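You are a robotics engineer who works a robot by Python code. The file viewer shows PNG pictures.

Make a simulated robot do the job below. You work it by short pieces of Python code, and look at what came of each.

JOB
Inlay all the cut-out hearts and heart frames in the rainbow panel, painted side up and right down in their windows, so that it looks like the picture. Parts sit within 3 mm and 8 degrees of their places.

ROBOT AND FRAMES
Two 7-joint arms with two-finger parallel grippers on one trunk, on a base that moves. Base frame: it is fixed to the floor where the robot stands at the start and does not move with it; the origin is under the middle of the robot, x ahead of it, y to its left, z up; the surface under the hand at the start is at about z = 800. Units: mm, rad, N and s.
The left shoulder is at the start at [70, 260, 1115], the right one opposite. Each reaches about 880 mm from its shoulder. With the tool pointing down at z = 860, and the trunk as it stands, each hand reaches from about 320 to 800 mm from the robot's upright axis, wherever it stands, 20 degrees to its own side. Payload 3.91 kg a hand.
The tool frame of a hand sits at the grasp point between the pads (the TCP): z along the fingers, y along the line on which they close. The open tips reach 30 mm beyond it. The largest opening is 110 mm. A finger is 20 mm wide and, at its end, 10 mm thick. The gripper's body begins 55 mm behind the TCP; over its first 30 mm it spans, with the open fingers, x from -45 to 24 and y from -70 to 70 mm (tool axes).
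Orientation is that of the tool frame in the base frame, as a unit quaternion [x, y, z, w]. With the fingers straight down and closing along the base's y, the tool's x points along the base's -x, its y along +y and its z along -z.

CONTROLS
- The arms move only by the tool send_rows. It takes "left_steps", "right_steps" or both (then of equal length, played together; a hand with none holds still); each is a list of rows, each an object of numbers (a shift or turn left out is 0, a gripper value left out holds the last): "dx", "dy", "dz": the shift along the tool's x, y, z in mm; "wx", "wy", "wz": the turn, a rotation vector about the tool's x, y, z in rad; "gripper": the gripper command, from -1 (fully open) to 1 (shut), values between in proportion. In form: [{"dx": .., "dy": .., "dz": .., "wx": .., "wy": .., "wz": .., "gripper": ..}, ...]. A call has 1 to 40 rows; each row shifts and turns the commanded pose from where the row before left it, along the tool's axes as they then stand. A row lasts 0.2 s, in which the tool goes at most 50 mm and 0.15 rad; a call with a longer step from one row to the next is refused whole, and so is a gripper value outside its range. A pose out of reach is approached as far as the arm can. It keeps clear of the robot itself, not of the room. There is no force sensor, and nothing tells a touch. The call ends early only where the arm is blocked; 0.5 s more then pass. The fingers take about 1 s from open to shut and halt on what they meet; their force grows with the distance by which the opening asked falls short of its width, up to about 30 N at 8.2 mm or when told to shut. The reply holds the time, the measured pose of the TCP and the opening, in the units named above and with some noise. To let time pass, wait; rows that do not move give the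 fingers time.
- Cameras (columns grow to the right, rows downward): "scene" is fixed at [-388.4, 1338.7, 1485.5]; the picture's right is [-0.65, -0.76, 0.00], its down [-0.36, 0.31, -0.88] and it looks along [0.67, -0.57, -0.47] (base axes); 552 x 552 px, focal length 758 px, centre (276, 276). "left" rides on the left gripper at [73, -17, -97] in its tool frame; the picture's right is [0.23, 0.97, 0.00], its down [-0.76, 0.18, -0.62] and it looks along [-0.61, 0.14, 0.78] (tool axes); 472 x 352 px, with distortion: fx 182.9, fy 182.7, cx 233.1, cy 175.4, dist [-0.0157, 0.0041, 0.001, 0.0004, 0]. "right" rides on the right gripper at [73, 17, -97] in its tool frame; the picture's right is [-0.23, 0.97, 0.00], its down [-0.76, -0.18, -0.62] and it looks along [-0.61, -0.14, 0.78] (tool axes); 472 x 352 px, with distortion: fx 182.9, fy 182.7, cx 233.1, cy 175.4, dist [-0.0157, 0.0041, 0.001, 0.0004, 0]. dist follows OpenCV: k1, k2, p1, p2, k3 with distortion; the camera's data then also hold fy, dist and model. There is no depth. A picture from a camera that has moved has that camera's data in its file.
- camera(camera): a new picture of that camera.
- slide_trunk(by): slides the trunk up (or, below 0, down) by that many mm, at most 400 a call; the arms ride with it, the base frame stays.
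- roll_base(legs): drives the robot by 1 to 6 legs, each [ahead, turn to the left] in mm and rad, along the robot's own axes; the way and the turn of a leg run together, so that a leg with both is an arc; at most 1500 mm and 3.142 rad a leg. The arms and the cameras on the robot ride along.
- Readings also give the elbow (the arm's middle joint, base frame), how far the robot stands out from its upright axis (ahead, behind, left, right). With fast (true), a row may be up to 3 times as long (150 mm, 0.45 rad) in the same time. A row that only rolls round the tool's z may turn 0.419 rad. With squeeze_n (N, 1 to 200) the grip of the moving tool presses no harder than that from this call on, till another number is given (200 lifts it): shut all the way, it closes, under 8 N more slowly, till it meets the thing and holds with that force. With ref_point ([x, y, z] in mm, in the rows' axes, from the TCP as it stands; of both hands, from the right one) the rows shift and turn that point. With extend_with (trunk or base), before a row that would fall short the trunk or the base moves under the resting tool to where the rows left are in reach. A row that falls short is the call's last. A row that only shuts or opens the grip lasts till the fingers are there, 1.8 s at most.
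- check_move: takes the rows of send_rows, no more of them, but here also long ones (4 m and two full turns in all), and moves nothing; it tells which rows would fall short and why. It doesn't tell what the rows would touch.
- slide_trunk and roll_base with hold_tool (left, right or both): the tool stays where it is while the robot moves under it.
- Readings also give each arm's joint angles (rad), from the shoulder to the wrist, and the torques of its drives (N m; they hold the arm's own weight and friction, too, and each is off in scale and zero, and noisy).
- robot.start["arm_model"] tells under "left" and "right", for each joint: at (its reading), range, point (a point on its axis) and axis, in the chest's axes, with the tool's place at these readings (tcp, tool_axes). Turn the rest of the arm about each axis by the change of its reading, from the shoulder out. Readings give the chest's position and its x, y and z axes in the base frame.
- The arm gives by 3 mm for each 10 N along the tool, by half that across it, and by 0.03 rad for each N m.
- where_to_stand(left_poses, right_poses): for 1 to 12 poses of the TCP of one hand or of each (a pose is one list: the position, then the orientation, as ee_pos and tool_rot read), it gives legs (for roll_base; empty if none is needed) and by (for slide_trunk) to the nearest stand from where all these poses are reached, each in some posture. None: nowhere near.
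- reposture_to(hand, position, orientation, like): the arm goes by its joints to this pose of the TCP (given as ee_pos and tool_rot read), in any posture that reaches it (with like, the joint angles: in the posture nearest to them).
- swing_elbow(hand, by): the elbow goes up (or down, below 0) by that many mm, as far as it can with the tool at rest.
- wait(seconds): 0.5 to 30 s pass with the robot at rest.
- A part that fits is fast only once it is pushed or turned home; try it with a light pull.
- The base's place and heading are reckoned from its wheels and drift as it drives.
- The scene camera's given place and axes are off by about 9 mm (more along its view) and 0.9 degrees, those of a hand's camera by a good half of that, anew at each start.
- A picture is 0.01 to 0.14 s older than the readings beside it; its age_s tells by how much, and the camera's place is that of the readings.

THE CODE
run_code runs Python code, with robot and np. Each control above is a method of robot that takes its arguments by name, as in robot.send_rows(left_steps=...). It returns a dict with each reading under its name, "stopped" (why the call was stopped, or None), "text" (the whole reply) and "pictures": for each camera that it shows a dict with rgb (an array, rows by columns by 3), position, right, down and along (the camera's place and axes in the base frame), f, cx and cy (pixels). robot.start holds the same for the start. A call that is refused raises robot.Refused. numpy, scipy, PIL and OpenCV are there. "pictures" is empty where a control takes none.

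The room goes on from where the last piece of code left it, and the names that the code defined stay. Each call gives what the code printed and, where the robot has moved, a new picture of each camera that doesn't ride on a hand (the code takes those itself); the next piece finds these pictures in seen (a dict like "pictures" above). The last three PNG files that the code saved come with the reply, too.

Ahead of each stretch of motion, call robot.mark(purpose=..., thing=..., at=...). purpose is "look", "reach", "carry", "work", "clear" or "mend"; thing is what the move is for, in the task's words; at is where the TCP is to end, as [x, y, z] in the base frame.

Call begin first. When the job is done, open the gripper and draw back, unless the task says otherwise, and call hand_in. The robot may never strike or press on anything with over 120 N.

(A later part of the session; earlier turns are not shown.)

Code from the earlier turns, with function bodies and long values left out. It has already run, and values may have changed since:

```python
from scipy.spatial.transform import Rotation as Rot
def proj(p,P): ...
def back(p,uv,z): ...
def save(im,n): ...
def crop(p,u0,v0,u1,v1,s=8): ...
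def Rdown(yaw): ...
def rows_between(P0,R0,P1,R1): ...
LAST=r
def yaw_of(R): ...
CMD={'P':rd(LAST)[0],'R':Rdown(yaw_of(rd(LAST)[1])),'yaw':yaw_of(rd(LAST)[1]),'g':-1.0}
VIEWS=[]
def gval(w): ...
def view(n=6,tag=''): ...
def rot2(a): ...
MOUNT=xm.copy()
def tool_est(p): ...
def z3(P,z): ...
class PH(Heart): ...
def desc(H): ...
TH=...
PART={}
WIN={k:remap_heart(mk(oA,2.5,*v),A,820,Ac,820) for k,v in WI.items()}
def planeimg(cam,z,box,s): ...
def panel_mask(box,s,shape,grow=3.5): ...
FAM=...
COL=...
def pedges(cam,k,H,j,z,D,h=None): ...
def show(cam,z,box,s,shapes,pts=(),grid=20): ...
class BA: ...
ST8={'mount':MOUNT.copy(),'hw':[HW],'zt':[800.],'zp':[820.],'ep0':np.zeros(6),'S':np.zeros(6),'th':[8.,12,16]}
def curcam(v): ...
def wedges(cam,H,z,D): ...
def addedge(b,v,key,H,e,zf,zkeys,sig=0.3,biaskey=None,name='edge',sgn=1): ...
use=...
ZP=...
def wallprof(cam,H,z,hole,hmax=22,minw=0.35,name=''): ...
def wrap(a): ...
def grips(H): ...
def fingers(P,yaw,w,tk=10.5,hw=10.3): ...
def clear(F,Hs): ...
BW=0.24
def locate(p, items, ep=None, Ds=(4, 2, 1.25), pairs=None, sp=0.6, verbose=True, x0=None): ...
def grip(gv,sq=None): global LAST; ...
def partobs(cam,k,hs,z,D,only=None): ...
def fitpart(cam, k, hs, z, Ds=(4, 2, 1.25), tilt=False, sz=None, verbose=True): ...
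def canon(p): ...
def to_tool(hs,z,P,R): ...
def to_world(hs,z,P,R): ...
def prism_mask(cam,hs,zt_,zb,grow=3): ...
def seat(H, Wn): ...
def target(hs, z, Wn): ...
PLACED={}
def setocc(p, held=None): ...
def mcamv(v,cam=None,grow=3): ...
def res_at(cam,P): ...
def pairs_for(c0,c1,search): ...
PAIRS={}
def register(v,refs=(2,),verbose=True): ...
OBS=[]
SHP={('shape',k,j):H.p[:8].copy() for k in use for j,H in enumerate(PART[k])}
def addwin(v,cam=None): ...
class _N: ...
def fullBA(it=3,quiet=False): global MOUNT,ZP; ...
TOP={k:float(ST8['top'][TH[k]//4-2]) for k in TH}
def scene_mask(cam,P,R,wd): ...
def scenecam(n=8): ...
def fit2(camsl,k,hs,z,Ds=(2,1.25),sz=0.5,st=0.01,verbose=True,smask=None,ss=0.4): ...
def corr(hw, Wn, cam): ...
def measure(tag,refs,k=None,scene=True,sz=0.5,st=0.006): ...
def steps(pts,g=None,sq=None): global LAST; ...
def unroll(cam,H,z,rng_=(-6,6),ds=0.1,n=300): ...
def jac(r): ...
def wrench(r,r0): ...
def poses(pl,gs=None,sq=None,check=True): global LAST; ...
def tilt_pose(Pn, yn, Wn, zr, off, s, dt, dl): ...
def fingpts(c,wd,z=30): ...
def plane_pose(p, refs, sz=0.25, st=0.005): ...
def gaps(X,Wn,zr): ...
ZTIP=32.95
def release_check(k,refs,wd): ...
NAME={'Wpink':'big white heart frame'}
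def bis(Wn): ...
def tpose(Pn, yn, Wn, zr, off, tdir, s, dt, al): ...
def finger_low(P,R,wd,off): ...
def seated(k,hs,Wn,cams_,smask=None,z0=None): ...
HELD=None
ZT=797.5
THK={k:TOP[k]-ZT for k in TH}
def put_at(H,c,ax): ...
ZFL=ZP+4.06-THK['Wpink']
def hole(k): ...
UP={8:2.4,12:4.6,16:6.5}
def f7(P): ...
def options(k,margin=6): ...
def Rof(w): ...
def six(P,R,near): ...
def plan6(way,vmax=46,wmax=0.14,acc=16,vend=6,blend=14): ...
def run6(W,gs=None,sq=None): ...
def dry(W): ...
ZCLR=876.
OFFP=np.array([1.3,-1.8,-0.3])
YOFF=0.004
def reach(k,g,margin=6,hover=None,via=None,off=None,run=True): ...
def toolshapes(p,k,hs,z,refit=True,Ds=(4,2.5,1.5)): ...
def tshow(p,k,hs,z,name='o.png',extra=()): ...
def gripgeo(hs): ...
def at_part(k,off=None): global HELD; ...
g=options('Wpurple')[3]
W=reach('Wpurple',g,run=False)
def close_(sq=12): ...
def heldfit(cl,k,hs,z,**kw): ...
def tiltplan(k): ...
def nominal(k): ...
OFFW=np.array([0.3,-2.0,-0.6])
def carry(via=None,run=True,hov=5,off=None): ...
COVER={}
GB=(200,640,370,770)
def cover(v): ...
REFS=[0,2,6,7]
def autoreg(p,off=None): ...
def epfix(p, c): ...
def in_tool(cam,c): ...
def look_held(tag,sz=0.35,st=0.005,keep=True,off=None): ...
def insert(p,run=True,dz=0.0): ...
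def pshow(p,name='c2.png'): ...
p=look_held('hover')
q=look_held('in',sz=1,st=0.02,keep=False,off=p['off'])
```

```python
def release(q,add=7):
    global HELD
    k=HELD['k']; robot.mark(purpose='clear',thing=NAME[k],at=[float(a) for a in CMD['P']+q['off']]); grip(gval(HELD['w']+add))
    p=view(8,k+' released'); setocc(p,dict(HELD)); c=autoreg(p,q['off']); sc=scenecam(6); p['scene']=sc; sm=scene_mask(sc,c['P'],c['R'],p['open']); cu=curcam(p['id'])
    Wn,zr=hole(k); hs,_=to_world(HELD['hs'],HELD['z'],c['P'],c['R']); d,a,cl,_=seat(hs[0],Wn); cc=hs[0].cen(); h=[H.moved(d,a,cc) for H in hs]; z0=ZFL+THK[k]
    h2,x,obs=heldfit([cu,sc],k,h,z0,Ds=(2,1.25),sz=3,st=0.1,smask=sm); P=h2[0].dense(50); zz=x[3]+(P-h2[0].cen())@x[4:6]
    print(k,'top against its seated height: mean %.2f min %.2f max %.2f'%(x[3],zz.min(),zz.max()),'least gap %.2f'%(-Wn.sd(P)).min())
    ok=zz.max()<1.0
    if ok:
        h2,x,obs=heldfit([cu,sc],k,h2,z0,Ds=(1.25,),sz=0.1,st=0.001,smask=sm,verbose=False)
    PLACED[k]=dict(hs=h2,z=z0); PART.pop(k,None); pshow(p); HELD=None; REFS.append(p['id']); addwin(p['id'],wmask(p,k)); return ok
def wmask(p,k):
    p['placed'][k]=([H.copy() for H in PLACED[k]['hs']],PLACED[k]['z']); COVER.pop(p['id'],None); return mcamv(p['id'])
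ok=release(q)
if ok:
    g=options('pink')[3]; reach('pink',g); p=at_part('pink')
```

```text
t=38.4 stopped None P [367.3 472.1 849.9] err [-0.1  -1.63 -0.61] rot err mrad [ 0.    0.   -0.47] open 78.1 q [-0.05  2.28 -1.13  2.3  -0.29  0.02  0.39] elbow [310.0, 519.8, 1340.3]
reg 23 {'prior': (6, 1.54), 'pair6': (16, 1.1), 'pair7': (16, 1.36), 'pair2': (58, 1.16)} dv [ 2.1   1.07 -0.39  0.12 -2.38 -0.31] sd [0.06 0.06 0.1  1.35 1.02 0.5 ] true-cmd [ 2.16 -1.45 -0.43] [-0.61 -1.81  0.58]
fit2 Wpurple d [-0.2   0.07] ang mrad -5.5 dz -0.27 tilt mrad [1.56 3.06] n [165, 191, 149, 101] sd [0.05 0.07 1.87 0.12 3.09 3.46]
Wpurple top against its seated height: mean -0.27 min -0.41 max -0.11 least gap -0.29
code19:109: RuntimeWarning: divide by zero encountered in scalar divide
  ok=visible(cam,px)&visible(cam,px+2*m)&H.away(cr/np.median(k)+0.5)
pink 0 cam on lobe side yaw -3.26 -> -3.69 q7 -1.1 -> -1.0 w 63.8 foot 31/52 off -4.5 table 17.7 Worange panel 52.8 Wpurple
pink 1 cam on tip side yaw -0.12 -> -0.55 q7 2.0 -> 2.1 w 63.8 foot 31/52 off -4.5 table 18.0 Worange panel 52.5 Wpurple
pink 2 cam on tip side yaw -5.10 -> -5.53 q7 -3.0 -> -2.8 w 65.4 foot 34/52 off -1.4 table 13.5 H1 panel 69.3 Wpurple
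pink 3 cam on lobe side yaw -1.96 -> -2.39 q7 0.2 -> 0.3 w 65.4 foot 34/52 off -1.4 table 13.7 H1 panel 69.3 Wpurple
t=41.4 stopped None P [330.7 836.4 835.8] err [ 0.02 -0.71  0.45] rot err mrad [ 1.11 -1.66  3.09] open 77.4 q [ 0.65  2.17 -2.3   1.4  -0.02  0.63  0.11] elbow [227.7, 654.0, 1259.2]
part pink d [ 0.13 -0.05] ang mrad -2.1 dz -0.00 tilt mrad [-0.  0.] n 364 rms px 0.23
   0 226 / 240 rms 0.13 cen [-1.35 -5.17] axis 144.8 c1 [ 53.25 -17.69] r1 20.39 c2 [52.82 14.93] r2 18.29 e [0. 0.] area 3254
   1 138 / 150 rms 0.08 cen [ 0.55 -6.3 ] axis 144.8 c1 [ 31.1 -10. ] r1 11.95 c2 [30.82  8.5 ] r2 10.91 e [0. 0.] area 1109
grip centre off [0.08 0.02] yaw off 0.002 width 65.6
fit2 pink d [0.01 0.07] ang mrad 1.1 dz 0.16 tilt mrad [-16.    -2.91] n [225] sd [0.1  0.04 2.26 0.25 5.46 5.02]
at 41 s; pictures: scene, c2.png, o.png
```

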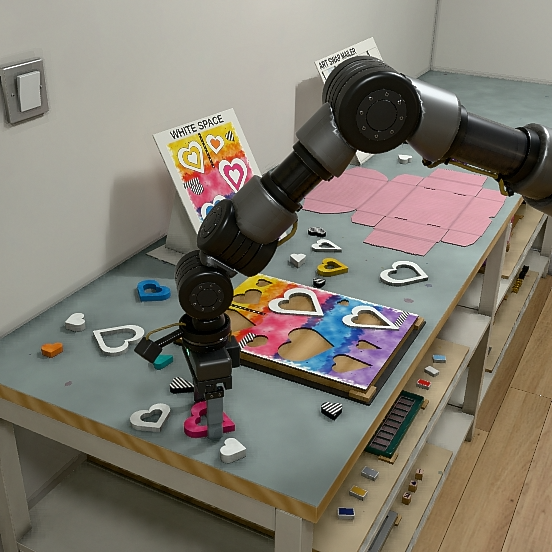

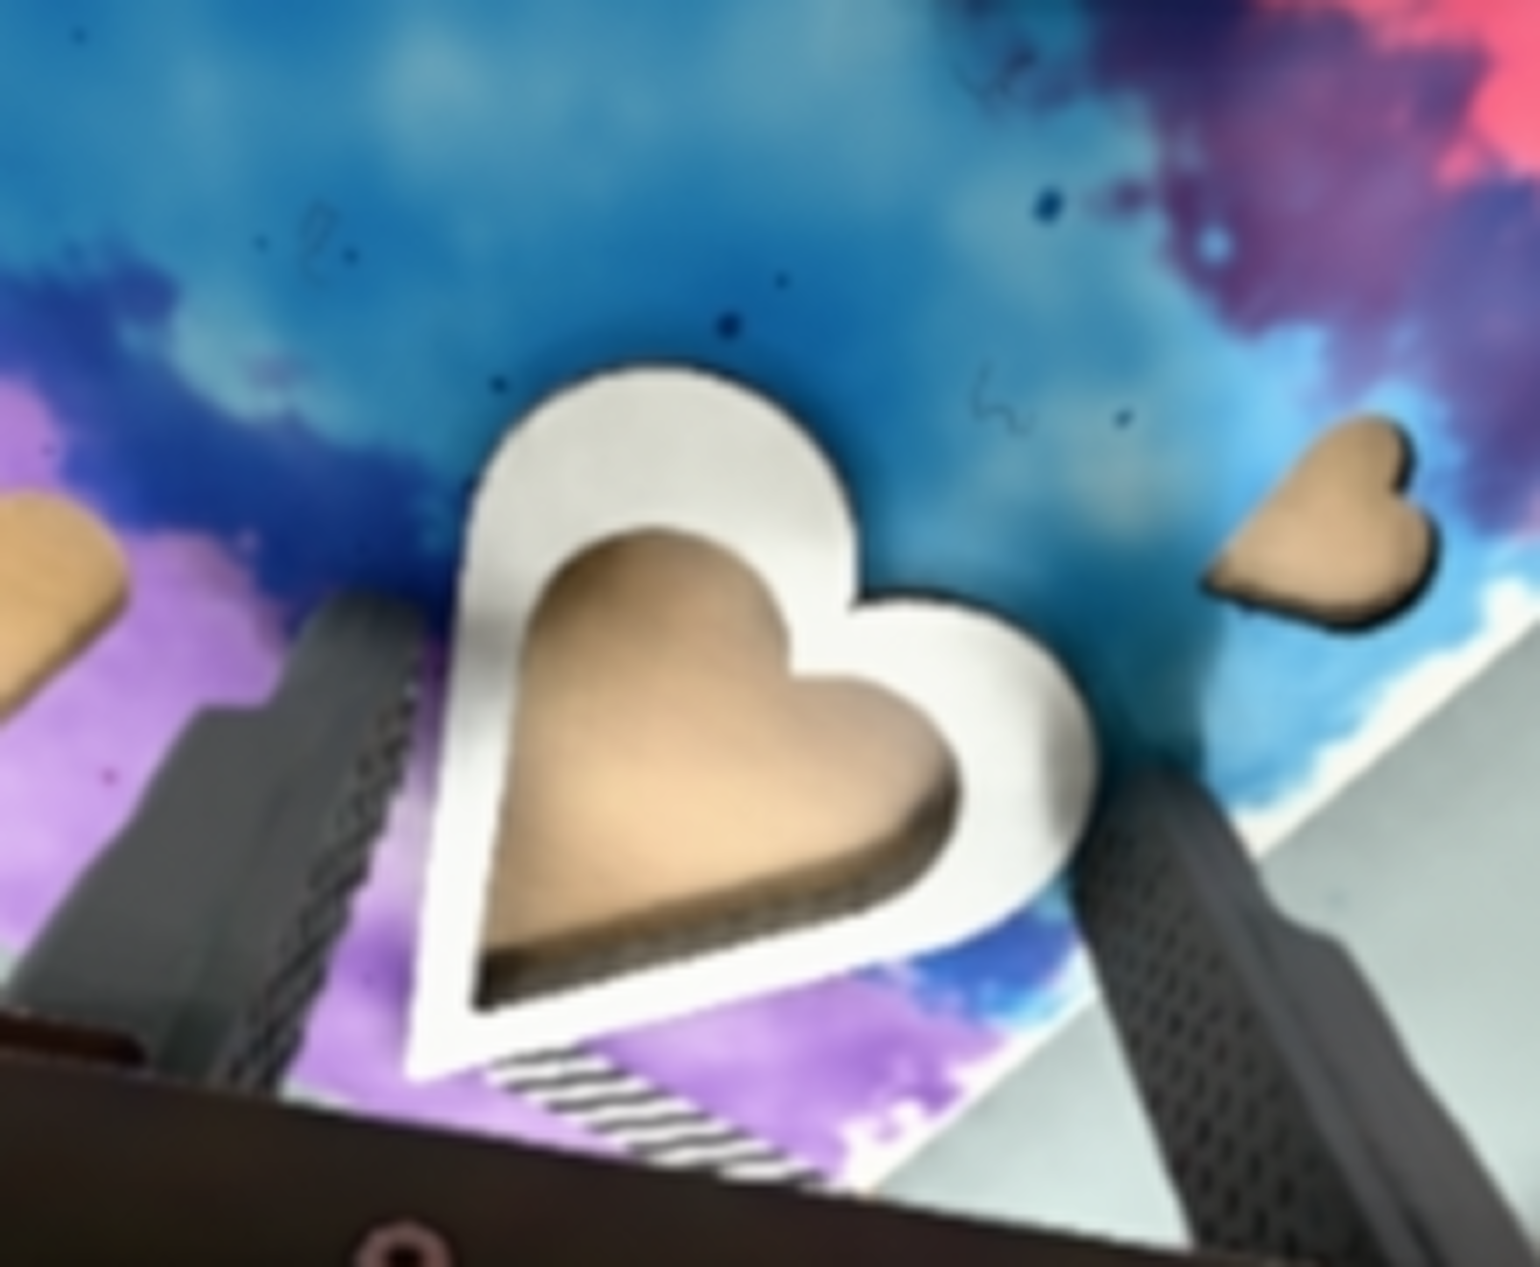

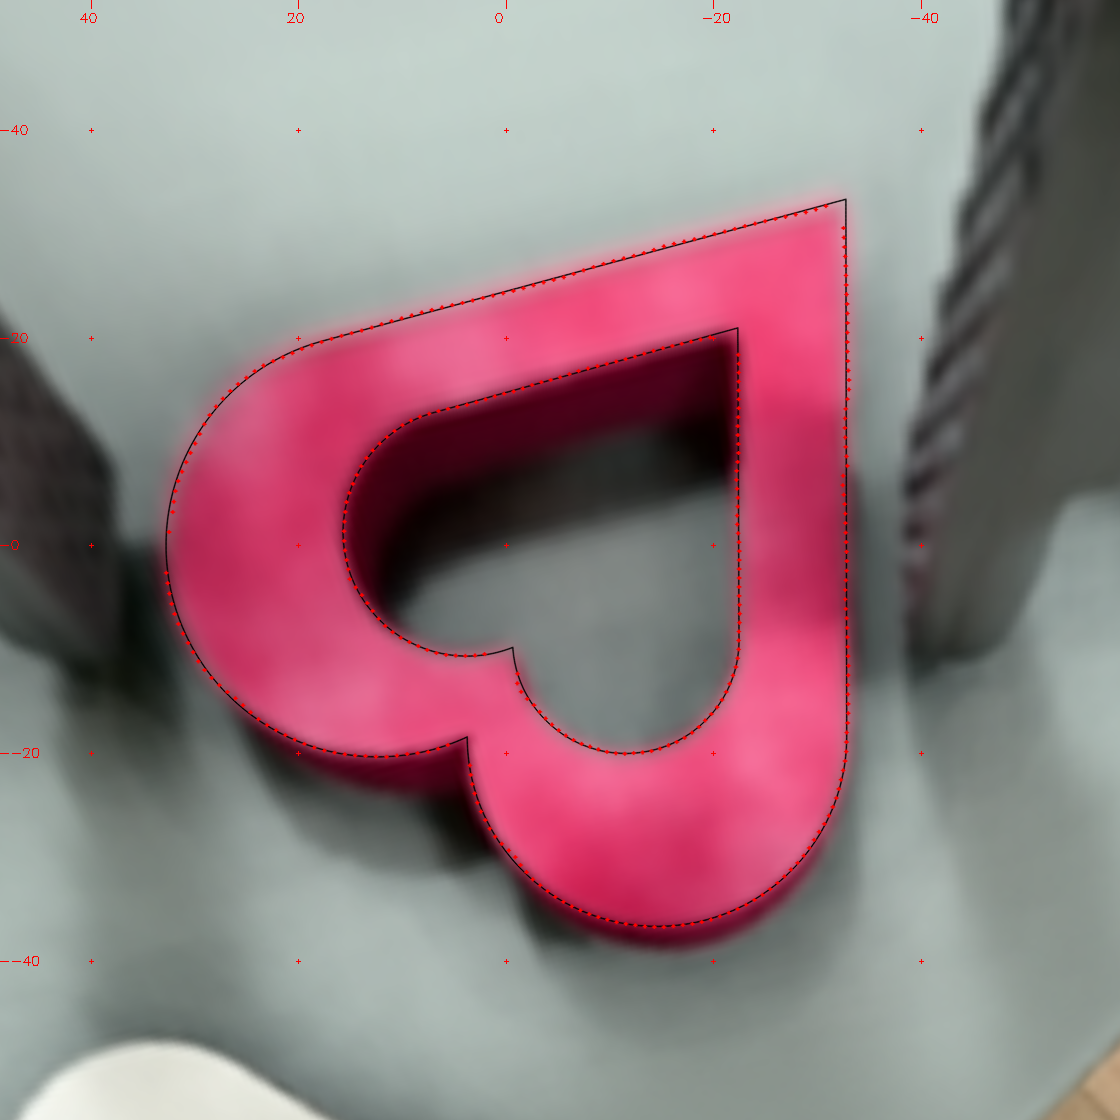

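```python
def refit_windows():
    cc={}
    for k,H in WIN.items():
        if any(FAM[q]==k for q in PLACED): continue
        ob=[(v,n,e) for v,key,n,e in OBS if key==('shape','w',k)]
        Q=np.vstack([back(cc.setdefault(v,curcam(v)),e['px'],ZP)[:,:2] for v,n,e in ob]); hf=np.concatenate([e['idx']>=n for v,n,e in ob])
        w=np.concatenate([(e['k']/(0.5 if v=='S' else 0.3))**2*np.minimum(e['k'],1)*np.where((e['w']>0.2)&(e['w']<1.8),0.3,1) for v,n,e in ob])
        h=H.copy(); rr=h.fit(hf*H.n,Q,w); d=np.abs(H.sdl(h.pts())).max(); WIN[k]=h
        if d>0.12: print('window',k,'changed by %.2f'%d,desc(h))
refit_windows()
close_(); HELD['yaw1']=g['yaw']+g['a']; carry(off=np.array([1.2,-1.6,-0.4])); p=look_held('hover'); insert(p,run=False); pshow(p)
```

```text
window orange changed by 0.22 cen [554.67 583.62] axis -5.7 c1 [ 38.65 -14.88] r1 15.82 c2 [32.45 13.69] r2 17.93 e [0. 0.] area 2191
window S_a changed by 0.18 cen [579.83 528.15] axis 45.7 c1 [22.69 -6.12] r1 7.63 c2 [22.84  8.25] r2 9.35 e [0. 0.] area 624
window blue changed by 0.35 cen [373.6  610.46] axis 38.3 c1 [ 54.15 -20.41] r1 27.21 c2 [59.72 27.25] r2 29.96 e [0. 0.] area 6122
window S_tiny changed by 0.53 cen [430.86 461.79] axis -6.5 c1 [17.49 -5.86] r1 7.19 c2 [16.81  3.98] r2 6.28 e [0. 0.] area 358
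window teal changed by 0.49 cen [288.95 594.17] axis 43.9 c1 [ 48.59 -11.91] r1 15.40 c2 [51.71 11.97] r2 13.70 e [0. 0.] area 2064
window S_long changed by 0.63 cen [306.7  532.83] axis 26.5 c1 [37.09 -6.8 ] r1 7.74 c2 [35.33  6.67] r2 8.62 e [0. 0.] area 766
t=42.6 stopped None P [330.7 835.9 836.1] err [ 0.02 -1.21  0.75] rot err mrad [0.   0.   3.09] open 64.3 q [ 0.65  2.17 -2.29  1.41 -0.02  0.63  0.11] elbow [227.7, 654.0, 1259.2]
fit2 pink d [-0.14  0.51] ang mrad 2.8 dz -0.11 tilt mrad [-0.06  0.39] n [153, 138] sd [0.07 0.04 2.33 0.16 2.54 2.68]
grip centre off [-0.07  0.52] yaw off 0.003 width 65.6
play 0.61 rms 0.10 {'al': np.float64(0.07186201895221644), 'd1': 2.4, 'd2': 3.8, 's0': 1.4772173742526893, 'sc': np.float64(-0.9065410552234174), 'b': array([-0.99, -0.1 ])}
t=45.5 stopped None P [475.2 527.2 867.1] err [-0.92 -0.95 -0.23] rot err mrad [ 1.59 -0.22 -0.06] open 64.3 q [-0.04  2.24 -1.14  1.93 -0.29  0.27  0.25] elbow [314.8, 527.2, 1327.7]
reg 26 {'prior': (6, 1.48), 'pair7': (38, 1.16), 'pair6': (34, 1.04), 'pair2': (80, 1.57)} dv [ 2.    0.2   0.58 -1.33 -1.65  2.56] sd [0.05 0.06 0.06 0.78 0.66 0.33] true-cmd [ 1.96 -1.1   0.39] [-0.14 -2.07  1.85]
fit2 pink d [ 0.02 -0.13] ang mrad -0.6 dz 0.03 tilt mrad [11.15  0.61] n [143, 137, 127, 28] sd [0.07 0.05 3.08 0.14 3.89 3.72]
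gap   [ 1.43  2.44  2.43  2.13  0.14 -1.33 -1.38 -0.67 -1.37 -1.3  -0.01  1.48  1.46  1.44]
depth [ -6.16  -7.18  -8.2   -9.23 -10.39 -11.1  -10.85 -10.28 -10.62 -10.36  -9.4   -8.46  -7.67  -6.89]
offset at the part [ 2.04 -1.16  0.33] yaw 0.0019
fingers over rim [7.64 5.34 3.24 3.24 3.24 2.77 2.29 0.89]
at 46 s; pictures: scene, c2.png
```

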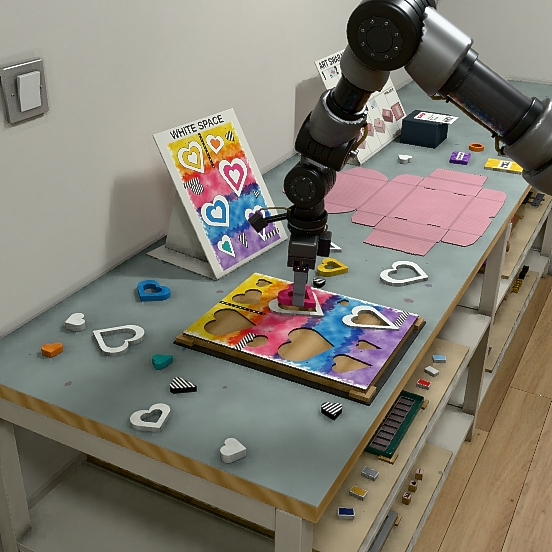

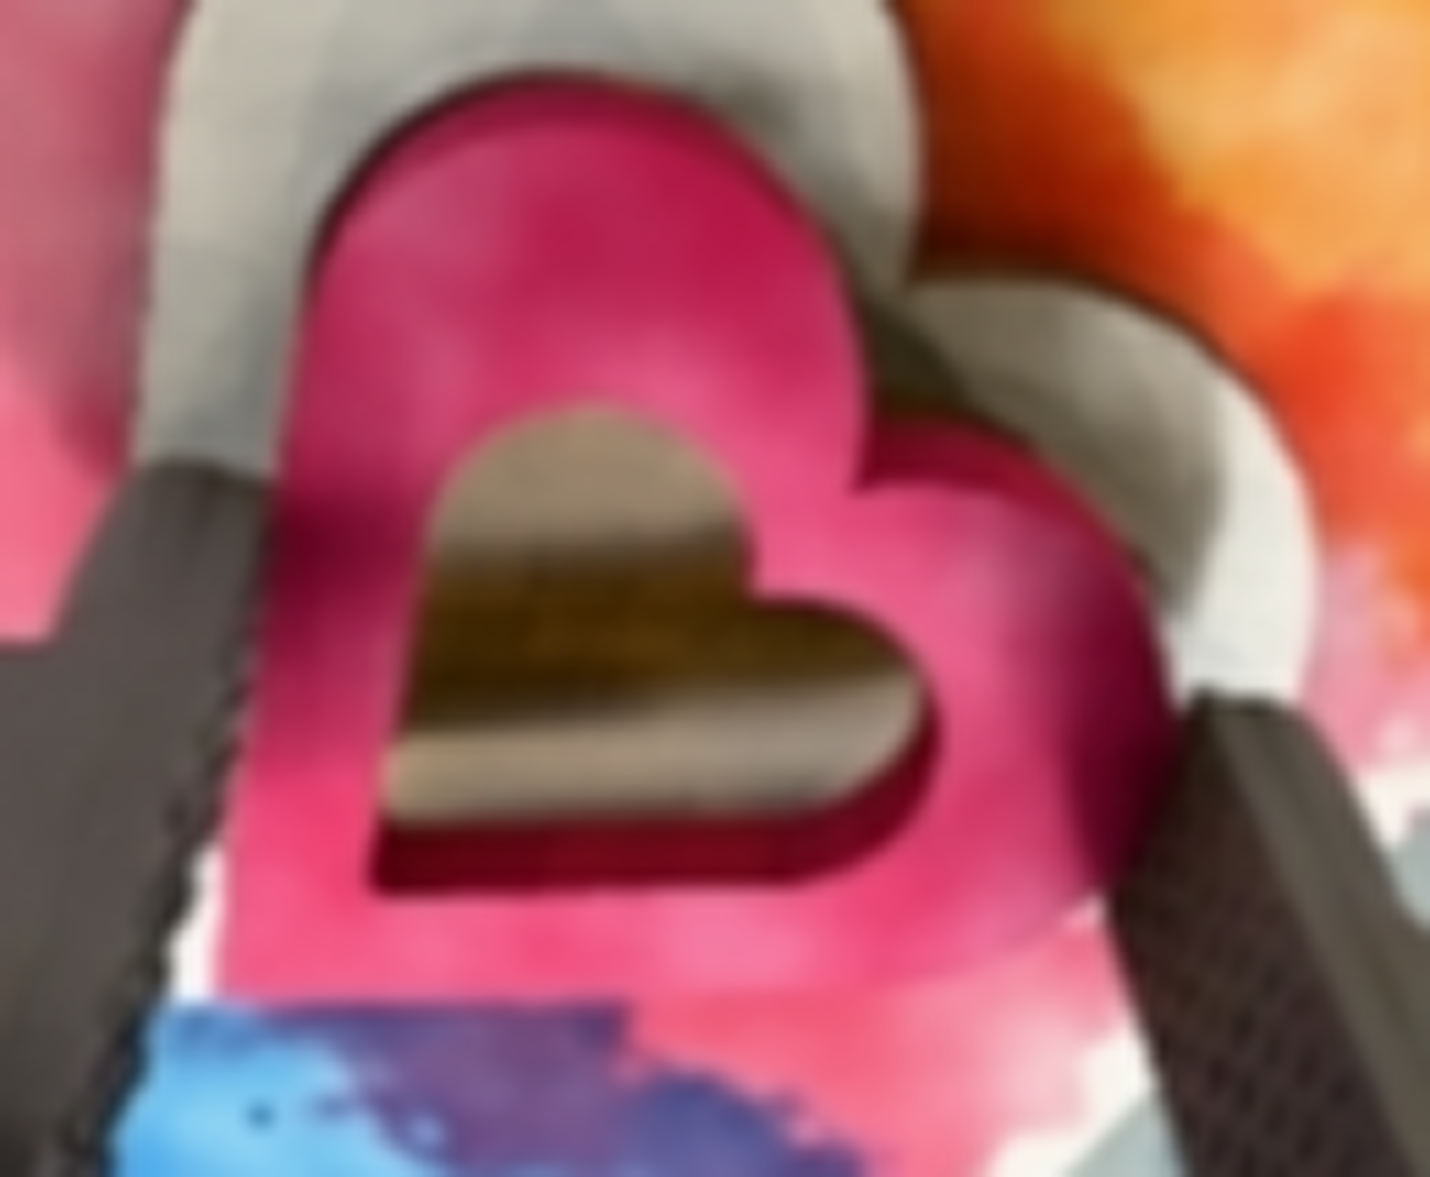

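```python
insert(p); q=look_held('in',sz=1,st=0.02,keep=False,off=p['off']); pshow(q)
def inside(q,need=0.8): return (hole(HELD['k'])[1]-q['X'][:,2]).min()>need
print(inside(q))
```

```text
fingers over rim [7.64 5.34 3.24 3.24 3.24 2.77 2.29 0.89]
t=47.5 stopped None P [476.8 525.4 854.3] err [ 0.7 -2.3 -0.2] rot err mrad [ 3.72  1.47 -1.03] open 64.2 q [-0.1   2.2  -1.1   1.87 -0.3   0.35  0.25] elbow [327.6, 523.3, 1314.9]
reg 27 {'prior': (6, 2.35), 'pair7': (32, 1.49), 'pair6': (34, 0.96), 'pair2': (78, 1.69)} dv [ 2.06  1.13  0.25 -1.1  -2.51  2.36] sd [0.04 0.05 0.06 0.76 0.64 0.36] true-cmd [ 2.52 -1.23 -0.41] [ 2.79 -1.37  3.46]
fit2 pink d [0.21 0.16] ang mrad -2.3 dz -0.46 tilt mrad [ 4.64 -1.4 ] n [152, 137, 113, 31] sd [0.08 0.05 2.89 0.16 3.82 4.85]
gap   [0.28 0.33 0.38 0.38 0.3  0.55 0.95 1.33 0.61 1.08 1.03 0.63 0.63 0.63]
depth [4.87 4.92 4.97 5.02 5.07 5.1  5.08 5.05 5.06 5.03 4.99 4.95 4.92 4.89]
offset at the part [ 2.57 -1.23 -0.45] yaw 0.0035
True
at 48 s; pictures: scene, c2.png
```

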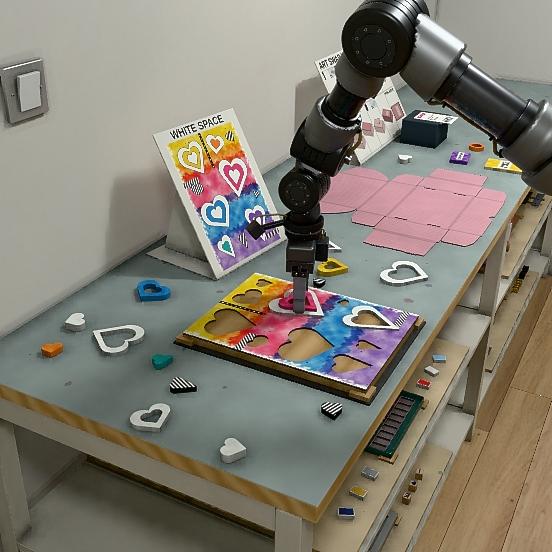

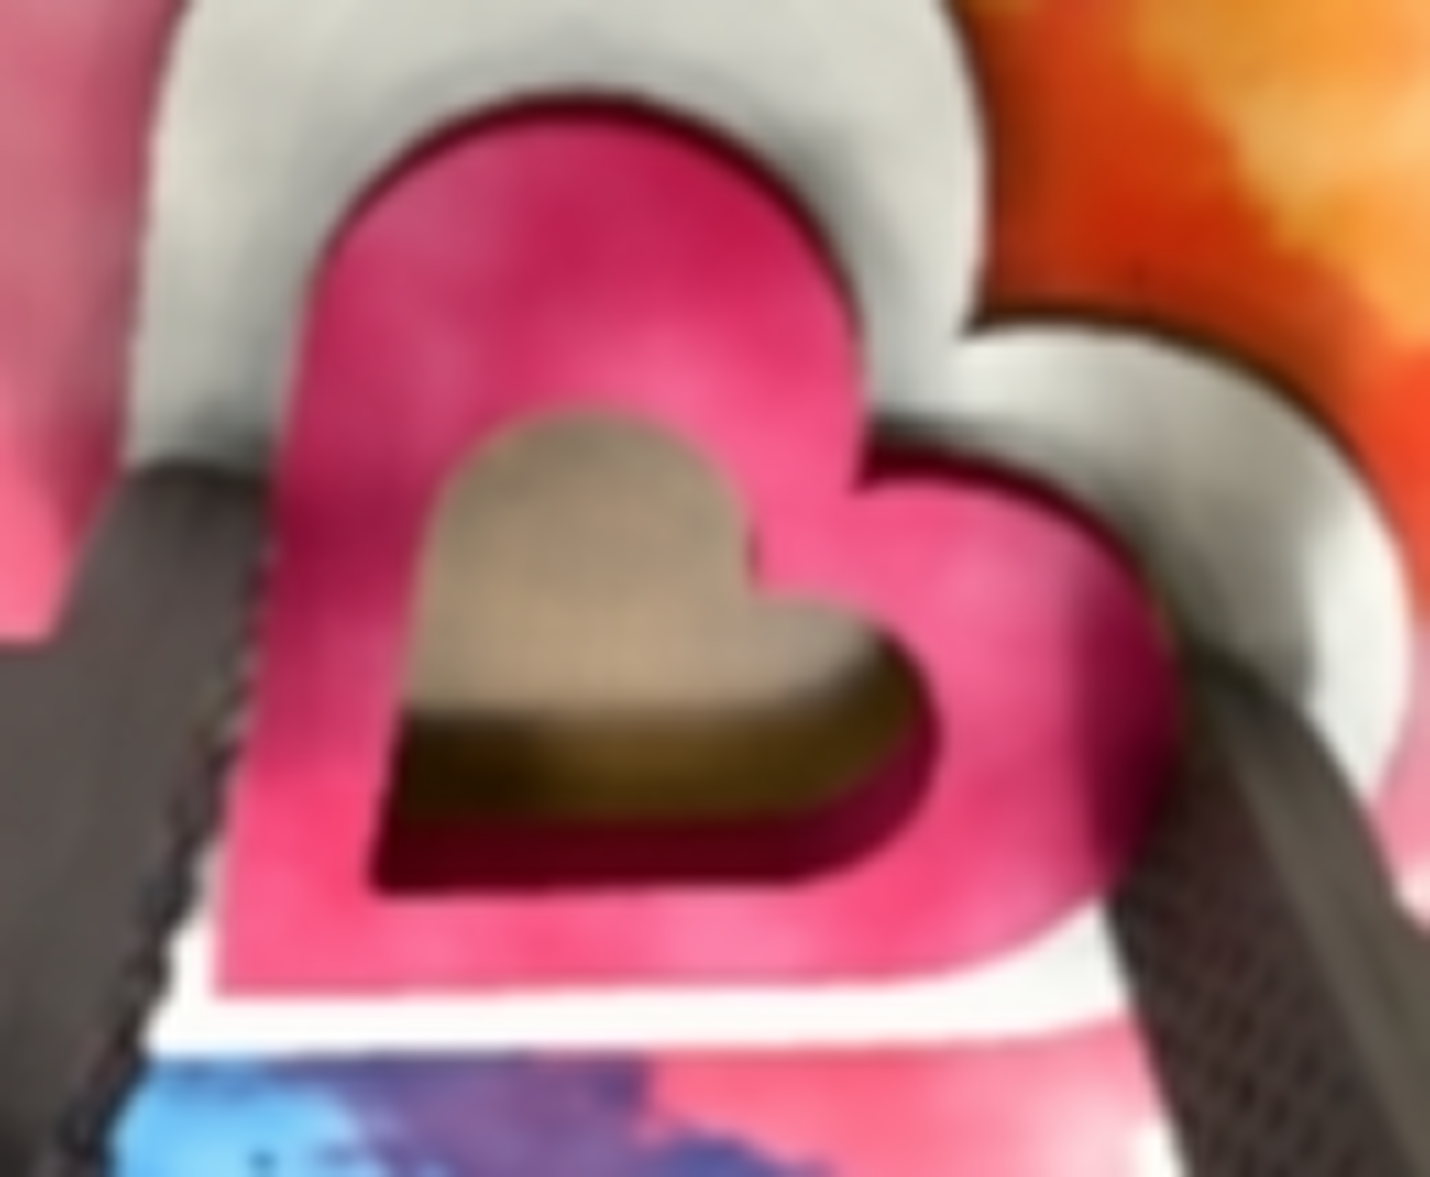

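```python
ok=release(q)
RELV={'Wpink':18,'Wpurple':23,'pink':VIEWS[-1]['id']}
for kk in list(PAIRS):
    if kk[1] not in ('S',0,1,6,7,8,21,23,26,28): del PAIRS[kk]
print(list(PAIRS)); m0=MOUNT.copy(); w0={k:H.cen() for k,H in WIN.items()}
b=fullBA(4)
print({k:(H.cen()-w0[k]).round(2).tolist() for k,H in WIN.items()})
for v in (2,3,4,6,7,21,23,26,28):
    c=curcam(v); p_=VIEWS[v]; print(v,'yaw %.2f'%p_['cmd']['yaw'],'dv',ST8['v',v]*[1,1,1,1e3,1e3,1e3],'true-cmd',c['P']-p_['cmd']['P'])
for (v0,v1),o in PAIRS.items():
    e=(back(curcam(v0),o[0],ZP)-back(curcam(v1),o[1],ZP))[:,:2]; print(v0,v1,len(e),np.median(np.abs(e),0)*1.48)
```

```text
t=48.7 stopped None P [476.  526.1 853.9] err [-0.1 -1.6 -0.6] rot err mrad [ 3.72  1.47 -1.03] open 71.6 q [-0.1   2.2  -1.1   1.87 -0.3   0.35  0.25] elbow [327.6, 523.3, 1314.9]
reg 28 {'prior': (6, 1.71), 'pair7': (32, 1.37), 'pair6': (34, 1.06), 'pair2': (76, 1.87)} dv [ 2.16  0.3  -0.02 -1.36 -2.13  4.32] sd [0.04 0.05 0.06 0.76 0.67 0.38] true-cmd [ 2.64 -1.98 -0.54] [ 1.93 -0.99  3.3 ]
fit2 pink d [-0.23 -0.39] ang mrad 0.7 dz -0.53 tilt mrad [ 9.14 -1.7 ] n [172, 136, 84, 39] sd [0.06 0.07 2.73 0.18 4.76 5.34]
pink top against its seated height: mean -0.53 min -0.93 max -0.22 least gap 0.11
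[(2, 6), (0, 6), ('S', 6), (2, 0), (2, 1), (2, 'S'), (0, 'S'), (6, 7), (2, 7), (7, 8), (6, 8), (6, 21), (7, 21), (2, 21), (6, 23), (7, 23), (2, 23), (7, 26), (6, 26), (2, 26), (7, 28), (6, 28), (2, 28)]
{'prior': (321, 0.17), 'finger': (395, 0.16), 'pair': (1494, 0.54), 'edge': (8679, 0.17), 'win': (6212, 0.21)} 
mount [-4.89 -3.9   0.5   5.65  4.07 -3.96] [0.09 0.11 0.2  0.44 0.52 0.9 ] zp 816.9743926614973 [0.32] top [804.98 807.83 810.9 ] bias [0.28] [0.13]
{'yellow': [-0.64, 0.03], 'orange': [-0.86, -0.08], 'S_a': [-0.76, 0.27], 'pink': [-0.72, 0.16], 'S_round': [-0.55, 0.04], 'blue': [-0.58, 0.19], 'S_tiny': [-0.73, 0.25], 'purple': [-0.65, 0.29], 'teal': [-0.71, 0.25], 'S_long': [-0.66, 0.32]}
2 yaw -0.98 dv [-1.19  0.16 -0.27 -1.78 -1.36 -0.8 ] true-cmd [ 0.34 -1.12 -0.15]
3 yaw -1.08 dv [-0.11  0.46 -0.12 -0.14 -0.78 -0.48] true-cmd [ 0.79 -1.63 -0.05]
4 yaw -1.04 dv [ 0.34 -1.23  0.37 -1.05  0.24  0.24] true-cmd [ 1.42 -1.64 -0.39]
6 yaw -0.56 dv [-0.22 -0.84  0.2  -0.16  0.41 -1.16] true-cmd [-0.18 -1.46 -0.71]
7 yaw -0.56 dv [-0.14 -0.46  0.1   0.84 -0.27 -0.21] true-cmd [-0.19 -1.94 -0.85]
21 yaw -2.37 dv [ 0.4   0.39  0.25  0.14 -0.59 -1.06] true-cmd [ 1.23 -1.22 -0.31]
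23 yaw -2.37 dv [ 1.42  1.28 -0.29  1.2  -0.77 -0.4 ] true-cmd [ 1.48 -1.24 -0.33]
26 yaw -2.39 dv [ 1.21  0.2   0.45 -0.52 -0.48  1.68] true-cmd [ 1.17 -1.11  0.26]
28 yaw -2.39 dv [ 1.4   0.24 -0.07  0.25 -0.78  2.72] true-cmd [ 1.88 -2.05 -0.6 ]
2 6 38 [0.21 0.18]
0 6 37 [0.28 0.26]
S 6 25 [0.33 0.4 ]
2 0 94 [0.13 0.14]
2 1 8 [0.17 0.27]
2 S 94 [0.46 0.41]
0 S 85 [0.4 0.5]
6 7 32 [0.06 0.06]
2 7 35 [0.21 0.17]
7 8 35 [0.03 0.03]
6 8 31 [0.05 0.05]
6 21 6 [0.1  0.17]
7 21 6 [0.1  0.24]
2 21 29 [0.17 0.28]
6 23 8 [0.11 0.14]
7 23 8 [0.12 0.21]
2 23 29 [0.34 0.27]
7 26 19 [0.17 0.2 ]
6 26 17 [0.16 0.19]
2 26 40 [0.29 0.38]
7 28 16 [0.2  0.32]
6 28 17 [0.14 0.2 ]
2 28 38 [0.32 0.44]
at 49 s; pictures: scene, c2.png
```

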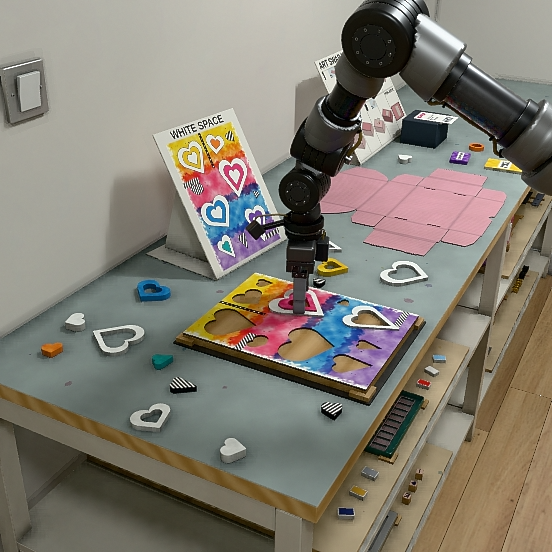

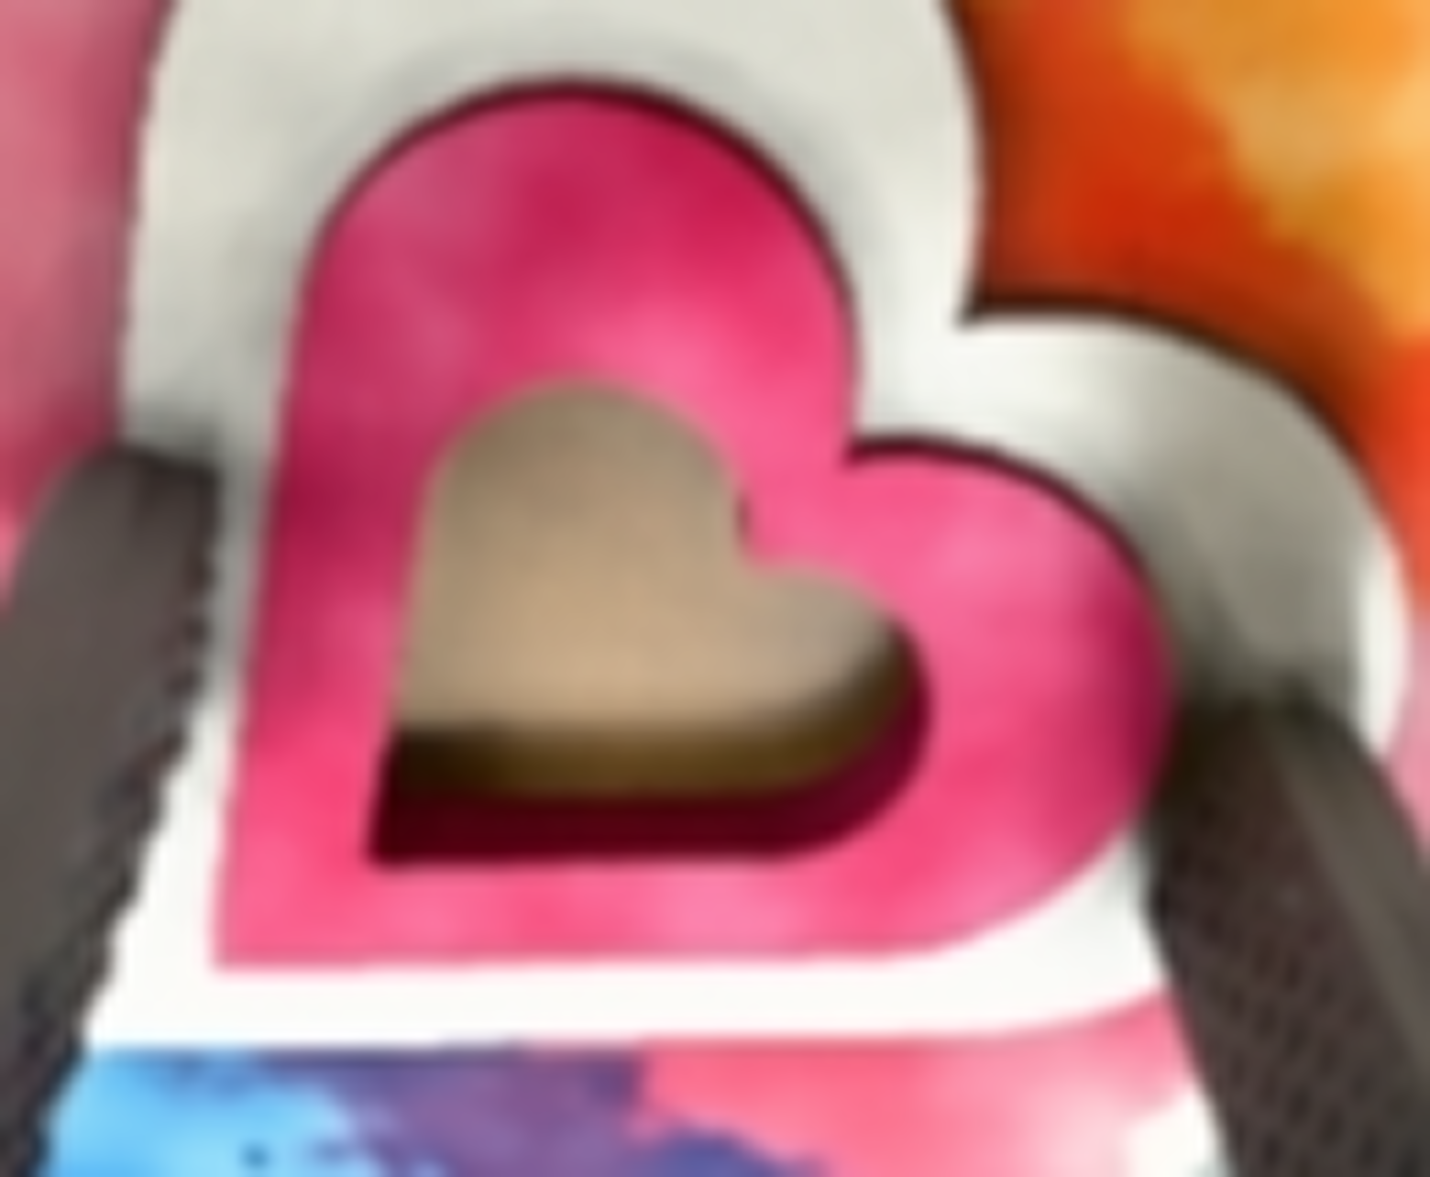

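```python
def rigid2(A_,B_):
    a,b_=A_.mean(0),B_.mean(0); M=(A_-a).T@(B_-b_); ang=np.arctan2(M[0,1]-M[1,0],M[0,0]+M[1,1]); return b_-a,ang,a
d,a,c0=rigid2(np.array(list(w0.values())),np.array([WIN[k].cen() for k in w0])); print(d,a)
for k,v in PLACED.items(): v['hs']=[H.moved(d,a,c0) for H in v['hs']]
for k in PART:
    PART[k]=[PH(np.r_[SHP['shape',k,j],0,0]) for j in range(len(PART[k]))] if k in use else [H.moved(d,a,c0) for H in PART[k]]
refit_windows(); COVER.clear()
OFFP=np.array([0.9,-1.6,-0.1]); OFFW=np.array([1.2,-1.3,-0.2])
g=options('Worange')[3]; reach('Worange',g); p=at_part('Worange')
```

```text
[-0.68  0.17] -0.0006586391249858428
window orange changed by 0.20 cen [553.83 583.61] axis -4.7 c1 [ 38.67 -14.77] r1 15.85 c2 [32.85 13.81] r2 18.02 e [0. 0.] area 2205
Worange 0 cam on lobe side yaw -4.09 -> -3.97 q7 -1.9 -> -1.2 w 49.5 foot 15/38 off -7.2 table 70.4 S_long panel 6.8 Wpink
Worange 1 cam on tip side yaw -0.95 -> -0.83 q7 1.3 -> 1.9 w 49.5 foot 15/38 off -7.2 table 70.5 S_long panel 6.7 Wpink
Worange 2 cam on tip side yaw -5.56 -> -5.44 q7 -3.3 -> -2.7 w 54.6 foot 11/30 off -7.8 table 22.2 S_long panel 19.4 Wpink
Worange 3 cam on lobe side yaw -2.41 -> -2.29 q7 -0.2 -> 0.5 w 54.6 foot 11/30 off -7.8 table 22.2 S_long panel 19.4 Wpink
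t=51.8 stopped None P [379.3 889.4 831.3] err [ 0.12 -1.38 -1.65] rot err mrad [-1.16 -2.58  6.9 ] open 66.7 q [ 0.85  2.02 -2.5   0.98  0.05  0.88 -0.27] elbow [245.9, 661.9, 1192.0]
part Worange d [ 0.91 -0.51] ang mrad 5.6 dz 0.00 tilt mrad [0. 0.] n 246 rms px 0.44
   0 155 / 188 rms 0.15 cen [-6.98 -3.87] axis 126.9 c1 [ 38.13 -14.39] r1 15.38 c2 [32.16 13.98] r2 18.05 e [0. 0.] area 2152
   1 94 / 106 rms 0.08 cen [-6.01 -4.19] axis 126.6 c1 [21.67 -7.82] r1 8.90 c2 [18.2   7.16] r2 10.54 e [0. 0.] area 691
grip centre off [ 1.25 -0.29] yaw off 0.024 width 54.8
fit2 Worange d [-0.59 -0.19] ang mrad 6.7 dz 1.27 tilt mrad [-0.33 -3.19] n [153] sd [0.12 0.06 4.67 0.24 2.91 6.8 ]
at 52 s; pictures: scene, o.png
```

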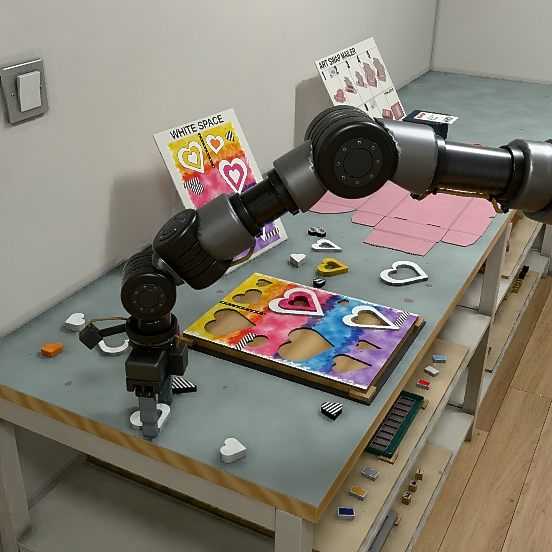

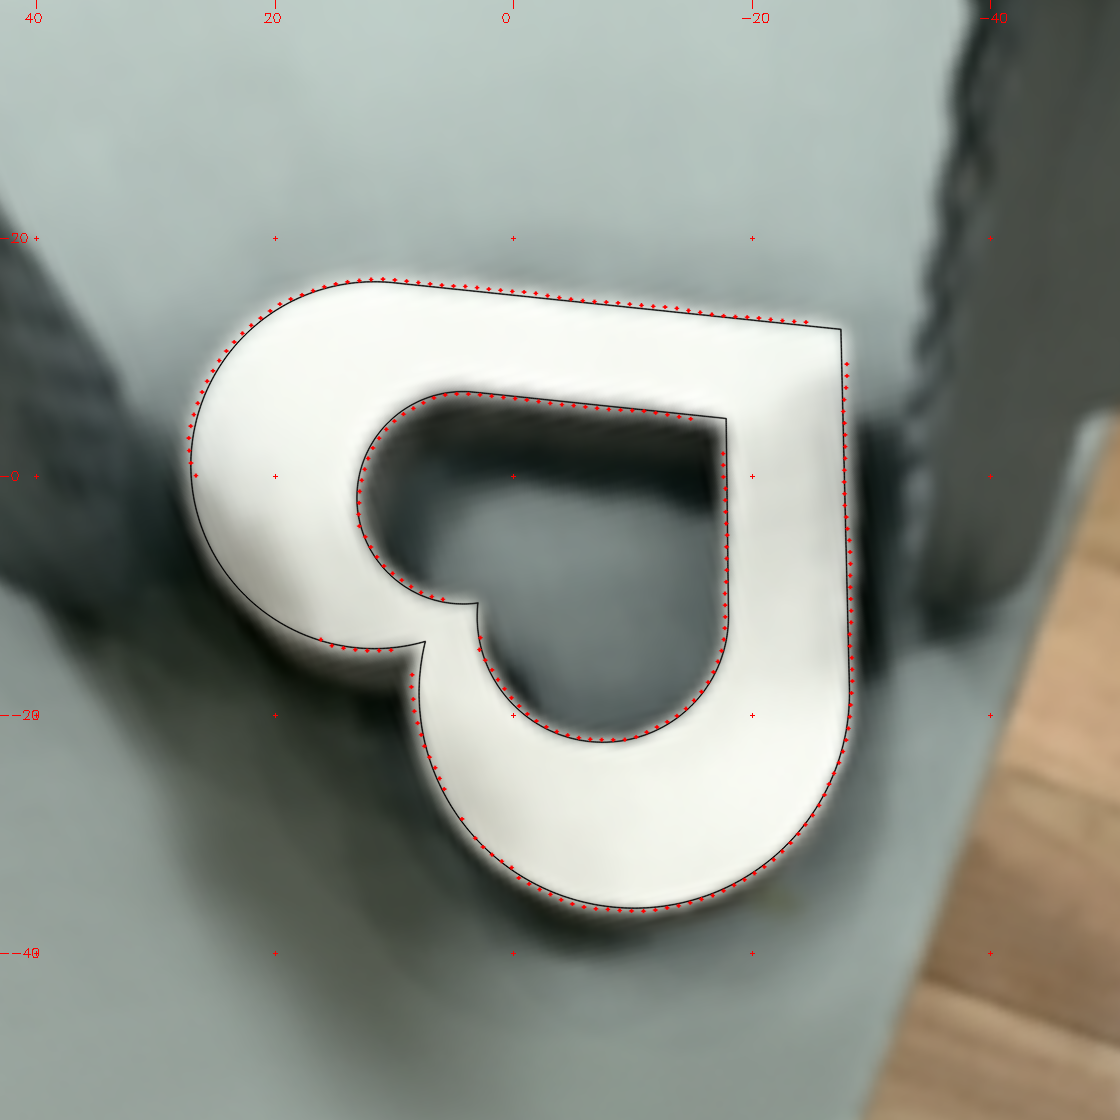

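```python
def at_part(k,off=None,p=None,hs0=None):
    global HELD
    off=OFFP if off is None else off
    p=view(8,k+' down') if p is None else p; P=CMD['P']+off; hs,z=to_tool(PART[k],TOP[k],P,Rdown(CMD['yaw']+YOFF))
    if hs0 is not None: hs=hs0
    rz=P[2]-(tool_est(p)[0][2]+RZ); z1=z+0.6*rz
    hs,x,obs=heldfit([canon(p)],k,hs,z1,Ds=(4,2.5,1.5),sz=1e-3,st=1e-5)
    ref=hole(k)[0].offset(-0.52); ref=ref.moved(*seat(ref,hs[0])[:2]) if seat(ref,hs[0])[3]<0.3 else hs[0]
    _,x,_=heldfit([canon(p)],k,[ref],z1,sz=2,st=0.002); L=np.sqrt(ref.area()); ss=np.hypot(0.25,25/L); dz=0.6*rz+x[3]*0.4**2/(0.4**2+ss**2)
    print('part higher than planned: by readings %.2f, by size %.2f, taken %.2f'%(rz,0.6*rz+x[3],dz)); z+=dz
    hs=toolshapes(p,k,hs,z,Ds=(2,1.5)) if k[0]!='S' else heldfit([canon(p)],k,hs,z,sz=1e-3,st=1e-5)[0]
    gripgeo(hs); tshow(p,k,hs,z); HELD=dict(k=k,hs=hs,z=z,dz=dz); return p
RZ=0.1
def close_(sq=12,fix=True):
    k=HELD['k']; dz=HELD.pop('dz',0); g=min(grips(HELD['hs'][0]),key=lambda g:abs(wrap(g['yaw']))); hs=HELD['hs']
    d=np.array([g['P'][0] if abs(g['P'][0])>2.0 else 0,g['P'][1]-0.5 if abs(g['P'][1]-0.5)>2.0 else 0]); a=wrap(g['yaw']) if abs(wrap(g['yaw']))>0.06 else 0; dz=dz if abs(dz)>0.55 else 0
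    if fix and (dz or d.any() or a):
        P1=CMD['P']+np.r_[rot2(CMD['yaw'])@d,dz]; R1=Rdown(CMD['yaw']+a); n=int(abs(a)/0.14)+1
        poses([(CMD['P']+(P1-CMD['P'])*(i+1)/n,Rdown(CMD['yaw']+a*(i+1)/n)) for i in range(n)]+[(P1,R1)],[None]*n+[1.0],sq)
        hs=[H.moved(-d,0).moved(np.zeros(2),-a,np.zeros(2)) for H in hs]; HELD['z']-=dz; g=min(grips(hs[0]),key=lambda g:abs(wrap(g['yaw'])))
    else: grip(1,sq)
    p=view(8,k+' gripped'); hs=[H.moved(np.array([0,0.5-g['P'][1]]),-wrap(g['yaw']),g['P']) for H in hs]
    hs,x,obs=heldfit([canon(p)],k,hs,HELD['z'],sz=0.35,st=0.003,Ds=(3,1.5)); HELD.update(hs=hs,z=HELD['z']+x[3],w=LAST['left_opening']); gripgeo(hs)
    print('fingertips above underside %.2f'%(THK[k]-HELD['z']-ZTIP)); return p
at_part('Worange',p=p)
close_(); HELD['yaw1']=g['yaw']+g['a']; carry(); p=look_held('hover'); pshow(p); insert(p,run=False)
```

```text
fit2 Worange d [ 0.26 -0.6 ] ang mrad 5.6 dz 0.00 tilt mrad [0. 0.] n [155, 94] sd [0.04 0.05 4.26 0.   0.01 0.01]
fit2 Worange d [-0.02 -0.04] ang mrad 3.9 dz 0.16 tilt mrad [-0.14 -1.21] n [154] sd [0.11 0.06 4.48 0.21 1.97 3.08]
part higher than planned: by readings 1.79, by size 1.23, taken 1.12
part Worange d [-0.01 -0.01] ang mrad 0.1 dz 0.00 tilt mrad [0. 0.] n 249 rms px 0.21
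   0 156 / 188 rms 0.16 cen [-7.54 -4.04] axis 126.9 c1 [ 37.78 -14.24] r1 15.23 c2 [31.88 13.86] r2 17.89 e [0. 0.] area 2113
   1 94 / 106 rms 0.08 cen [-6.56 -4.34] axis 126.6 c1 [21.48 -7.75] r1 8.82 c2 [18.06  7.11] r2 10.43 e [0. 0.] area 678
grip centre off [ 0.64 -0.5 ] yaw off 0.024 width 54.3
t=53.2 stopped None P [379.6 888.4 834.1] err [ 0.42 -2.38  0.03] rot err mrad [-1.16 -2.58  6.9 ] open 54.1 q [ 0.85  2.04 -2.45  0.98 -0.04  0.89 -0.33] elbow [243.9, 668.1, 1193.9]
fit2 Worange d [ 0.11 -0.1 ] ang mrad 18.1 dz 0.09 tilt mrad [-0.22 -0.28] n [96, 82] sd [0.1  0.06 5.4  0.21 2.83 2.85]
grip centre off [0.69 0.55] yaw off 0.018 width 54.3
fingertips above underside 2.31
play 0.51 rms 0.18 {'al': np.float64(0.10671534955688138), 'd1': 2.0, 'd2': 1.5999999999999999, 's0': 1.3, 'sc': np.float64(-0.7857761094488146), 'b': array([-1., -0.])}
t=56.1 stopped None P [546.9 577.  859.2] err [-0.37 -0.46 -1.03] rot err mrad [-1.92 -1.63 -0.93] open 54.1 q [ 0.06  2.1  -1.13  1.58 -0.42  0.43  0.18] elbow [323.6, 558.7, 1276.2]
reg 31 {'prior': (6, 0.67), 'pair6': (36, 0.76), 'pair7': (38, 0.7), 'pair2': (54, 0.71)} dv [ 1.76 -0.77  0.36 -0.17 -0.35  0.6 ] sd [0.05 0.08 0.09 0.86 0.57 0.5 ] true-cmd [ 1.56 -2.25 -0.8 ] [-2.98 -3.33  0.29]
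fit2 Worange d [ 0.17 -0.02] ang mrad -10.7 dz -0.15 tilt mrad [ 0.75 -3.42] n [118, 89, 72, 23] sd [0.07 0.06 4.69 0.14 3.47 5.53]
gap   [ 0.99  0.91  0.83  0.22 -0.89 -0.85  0.21  1.07 -1.85 -0.82  0.72  2.04  2.39  2.56]
depth [-4.31 -5.3  -6.29 -7.32 -8.74 -9.74 -9.56 -8.91 -9.54 -9.65 -8.74 -7.31 -6.16 -5.2 ]
offset at the part [ 1.68 -2.36 -0.87] yaw 0.0003
fingers over rim [ 3.78  1.48 -0.22 -0.22 -0.22  0.32  0.86  0.86]
Traceback (most recent call last):
  File "code58", line 27, in <module>
    close_(); HELD['yaw1']=g['yaw']+g['a']; carry(); p=look_held('hover'); pshow(p); insert(p,run=False)
                                                                                     ~~~~~~^^^^^^^^^^^^^
  File "code51", line 56, in insert
    if min(fl)<0.45: raise RuntimeError('fingers low')
                     ^^^^^^^^^^^^^^^^^^^^^^^^^^^^^^^^^
RuntimeError: fingers low
at 56 s; pictures: scene, o.png, c2.png
```

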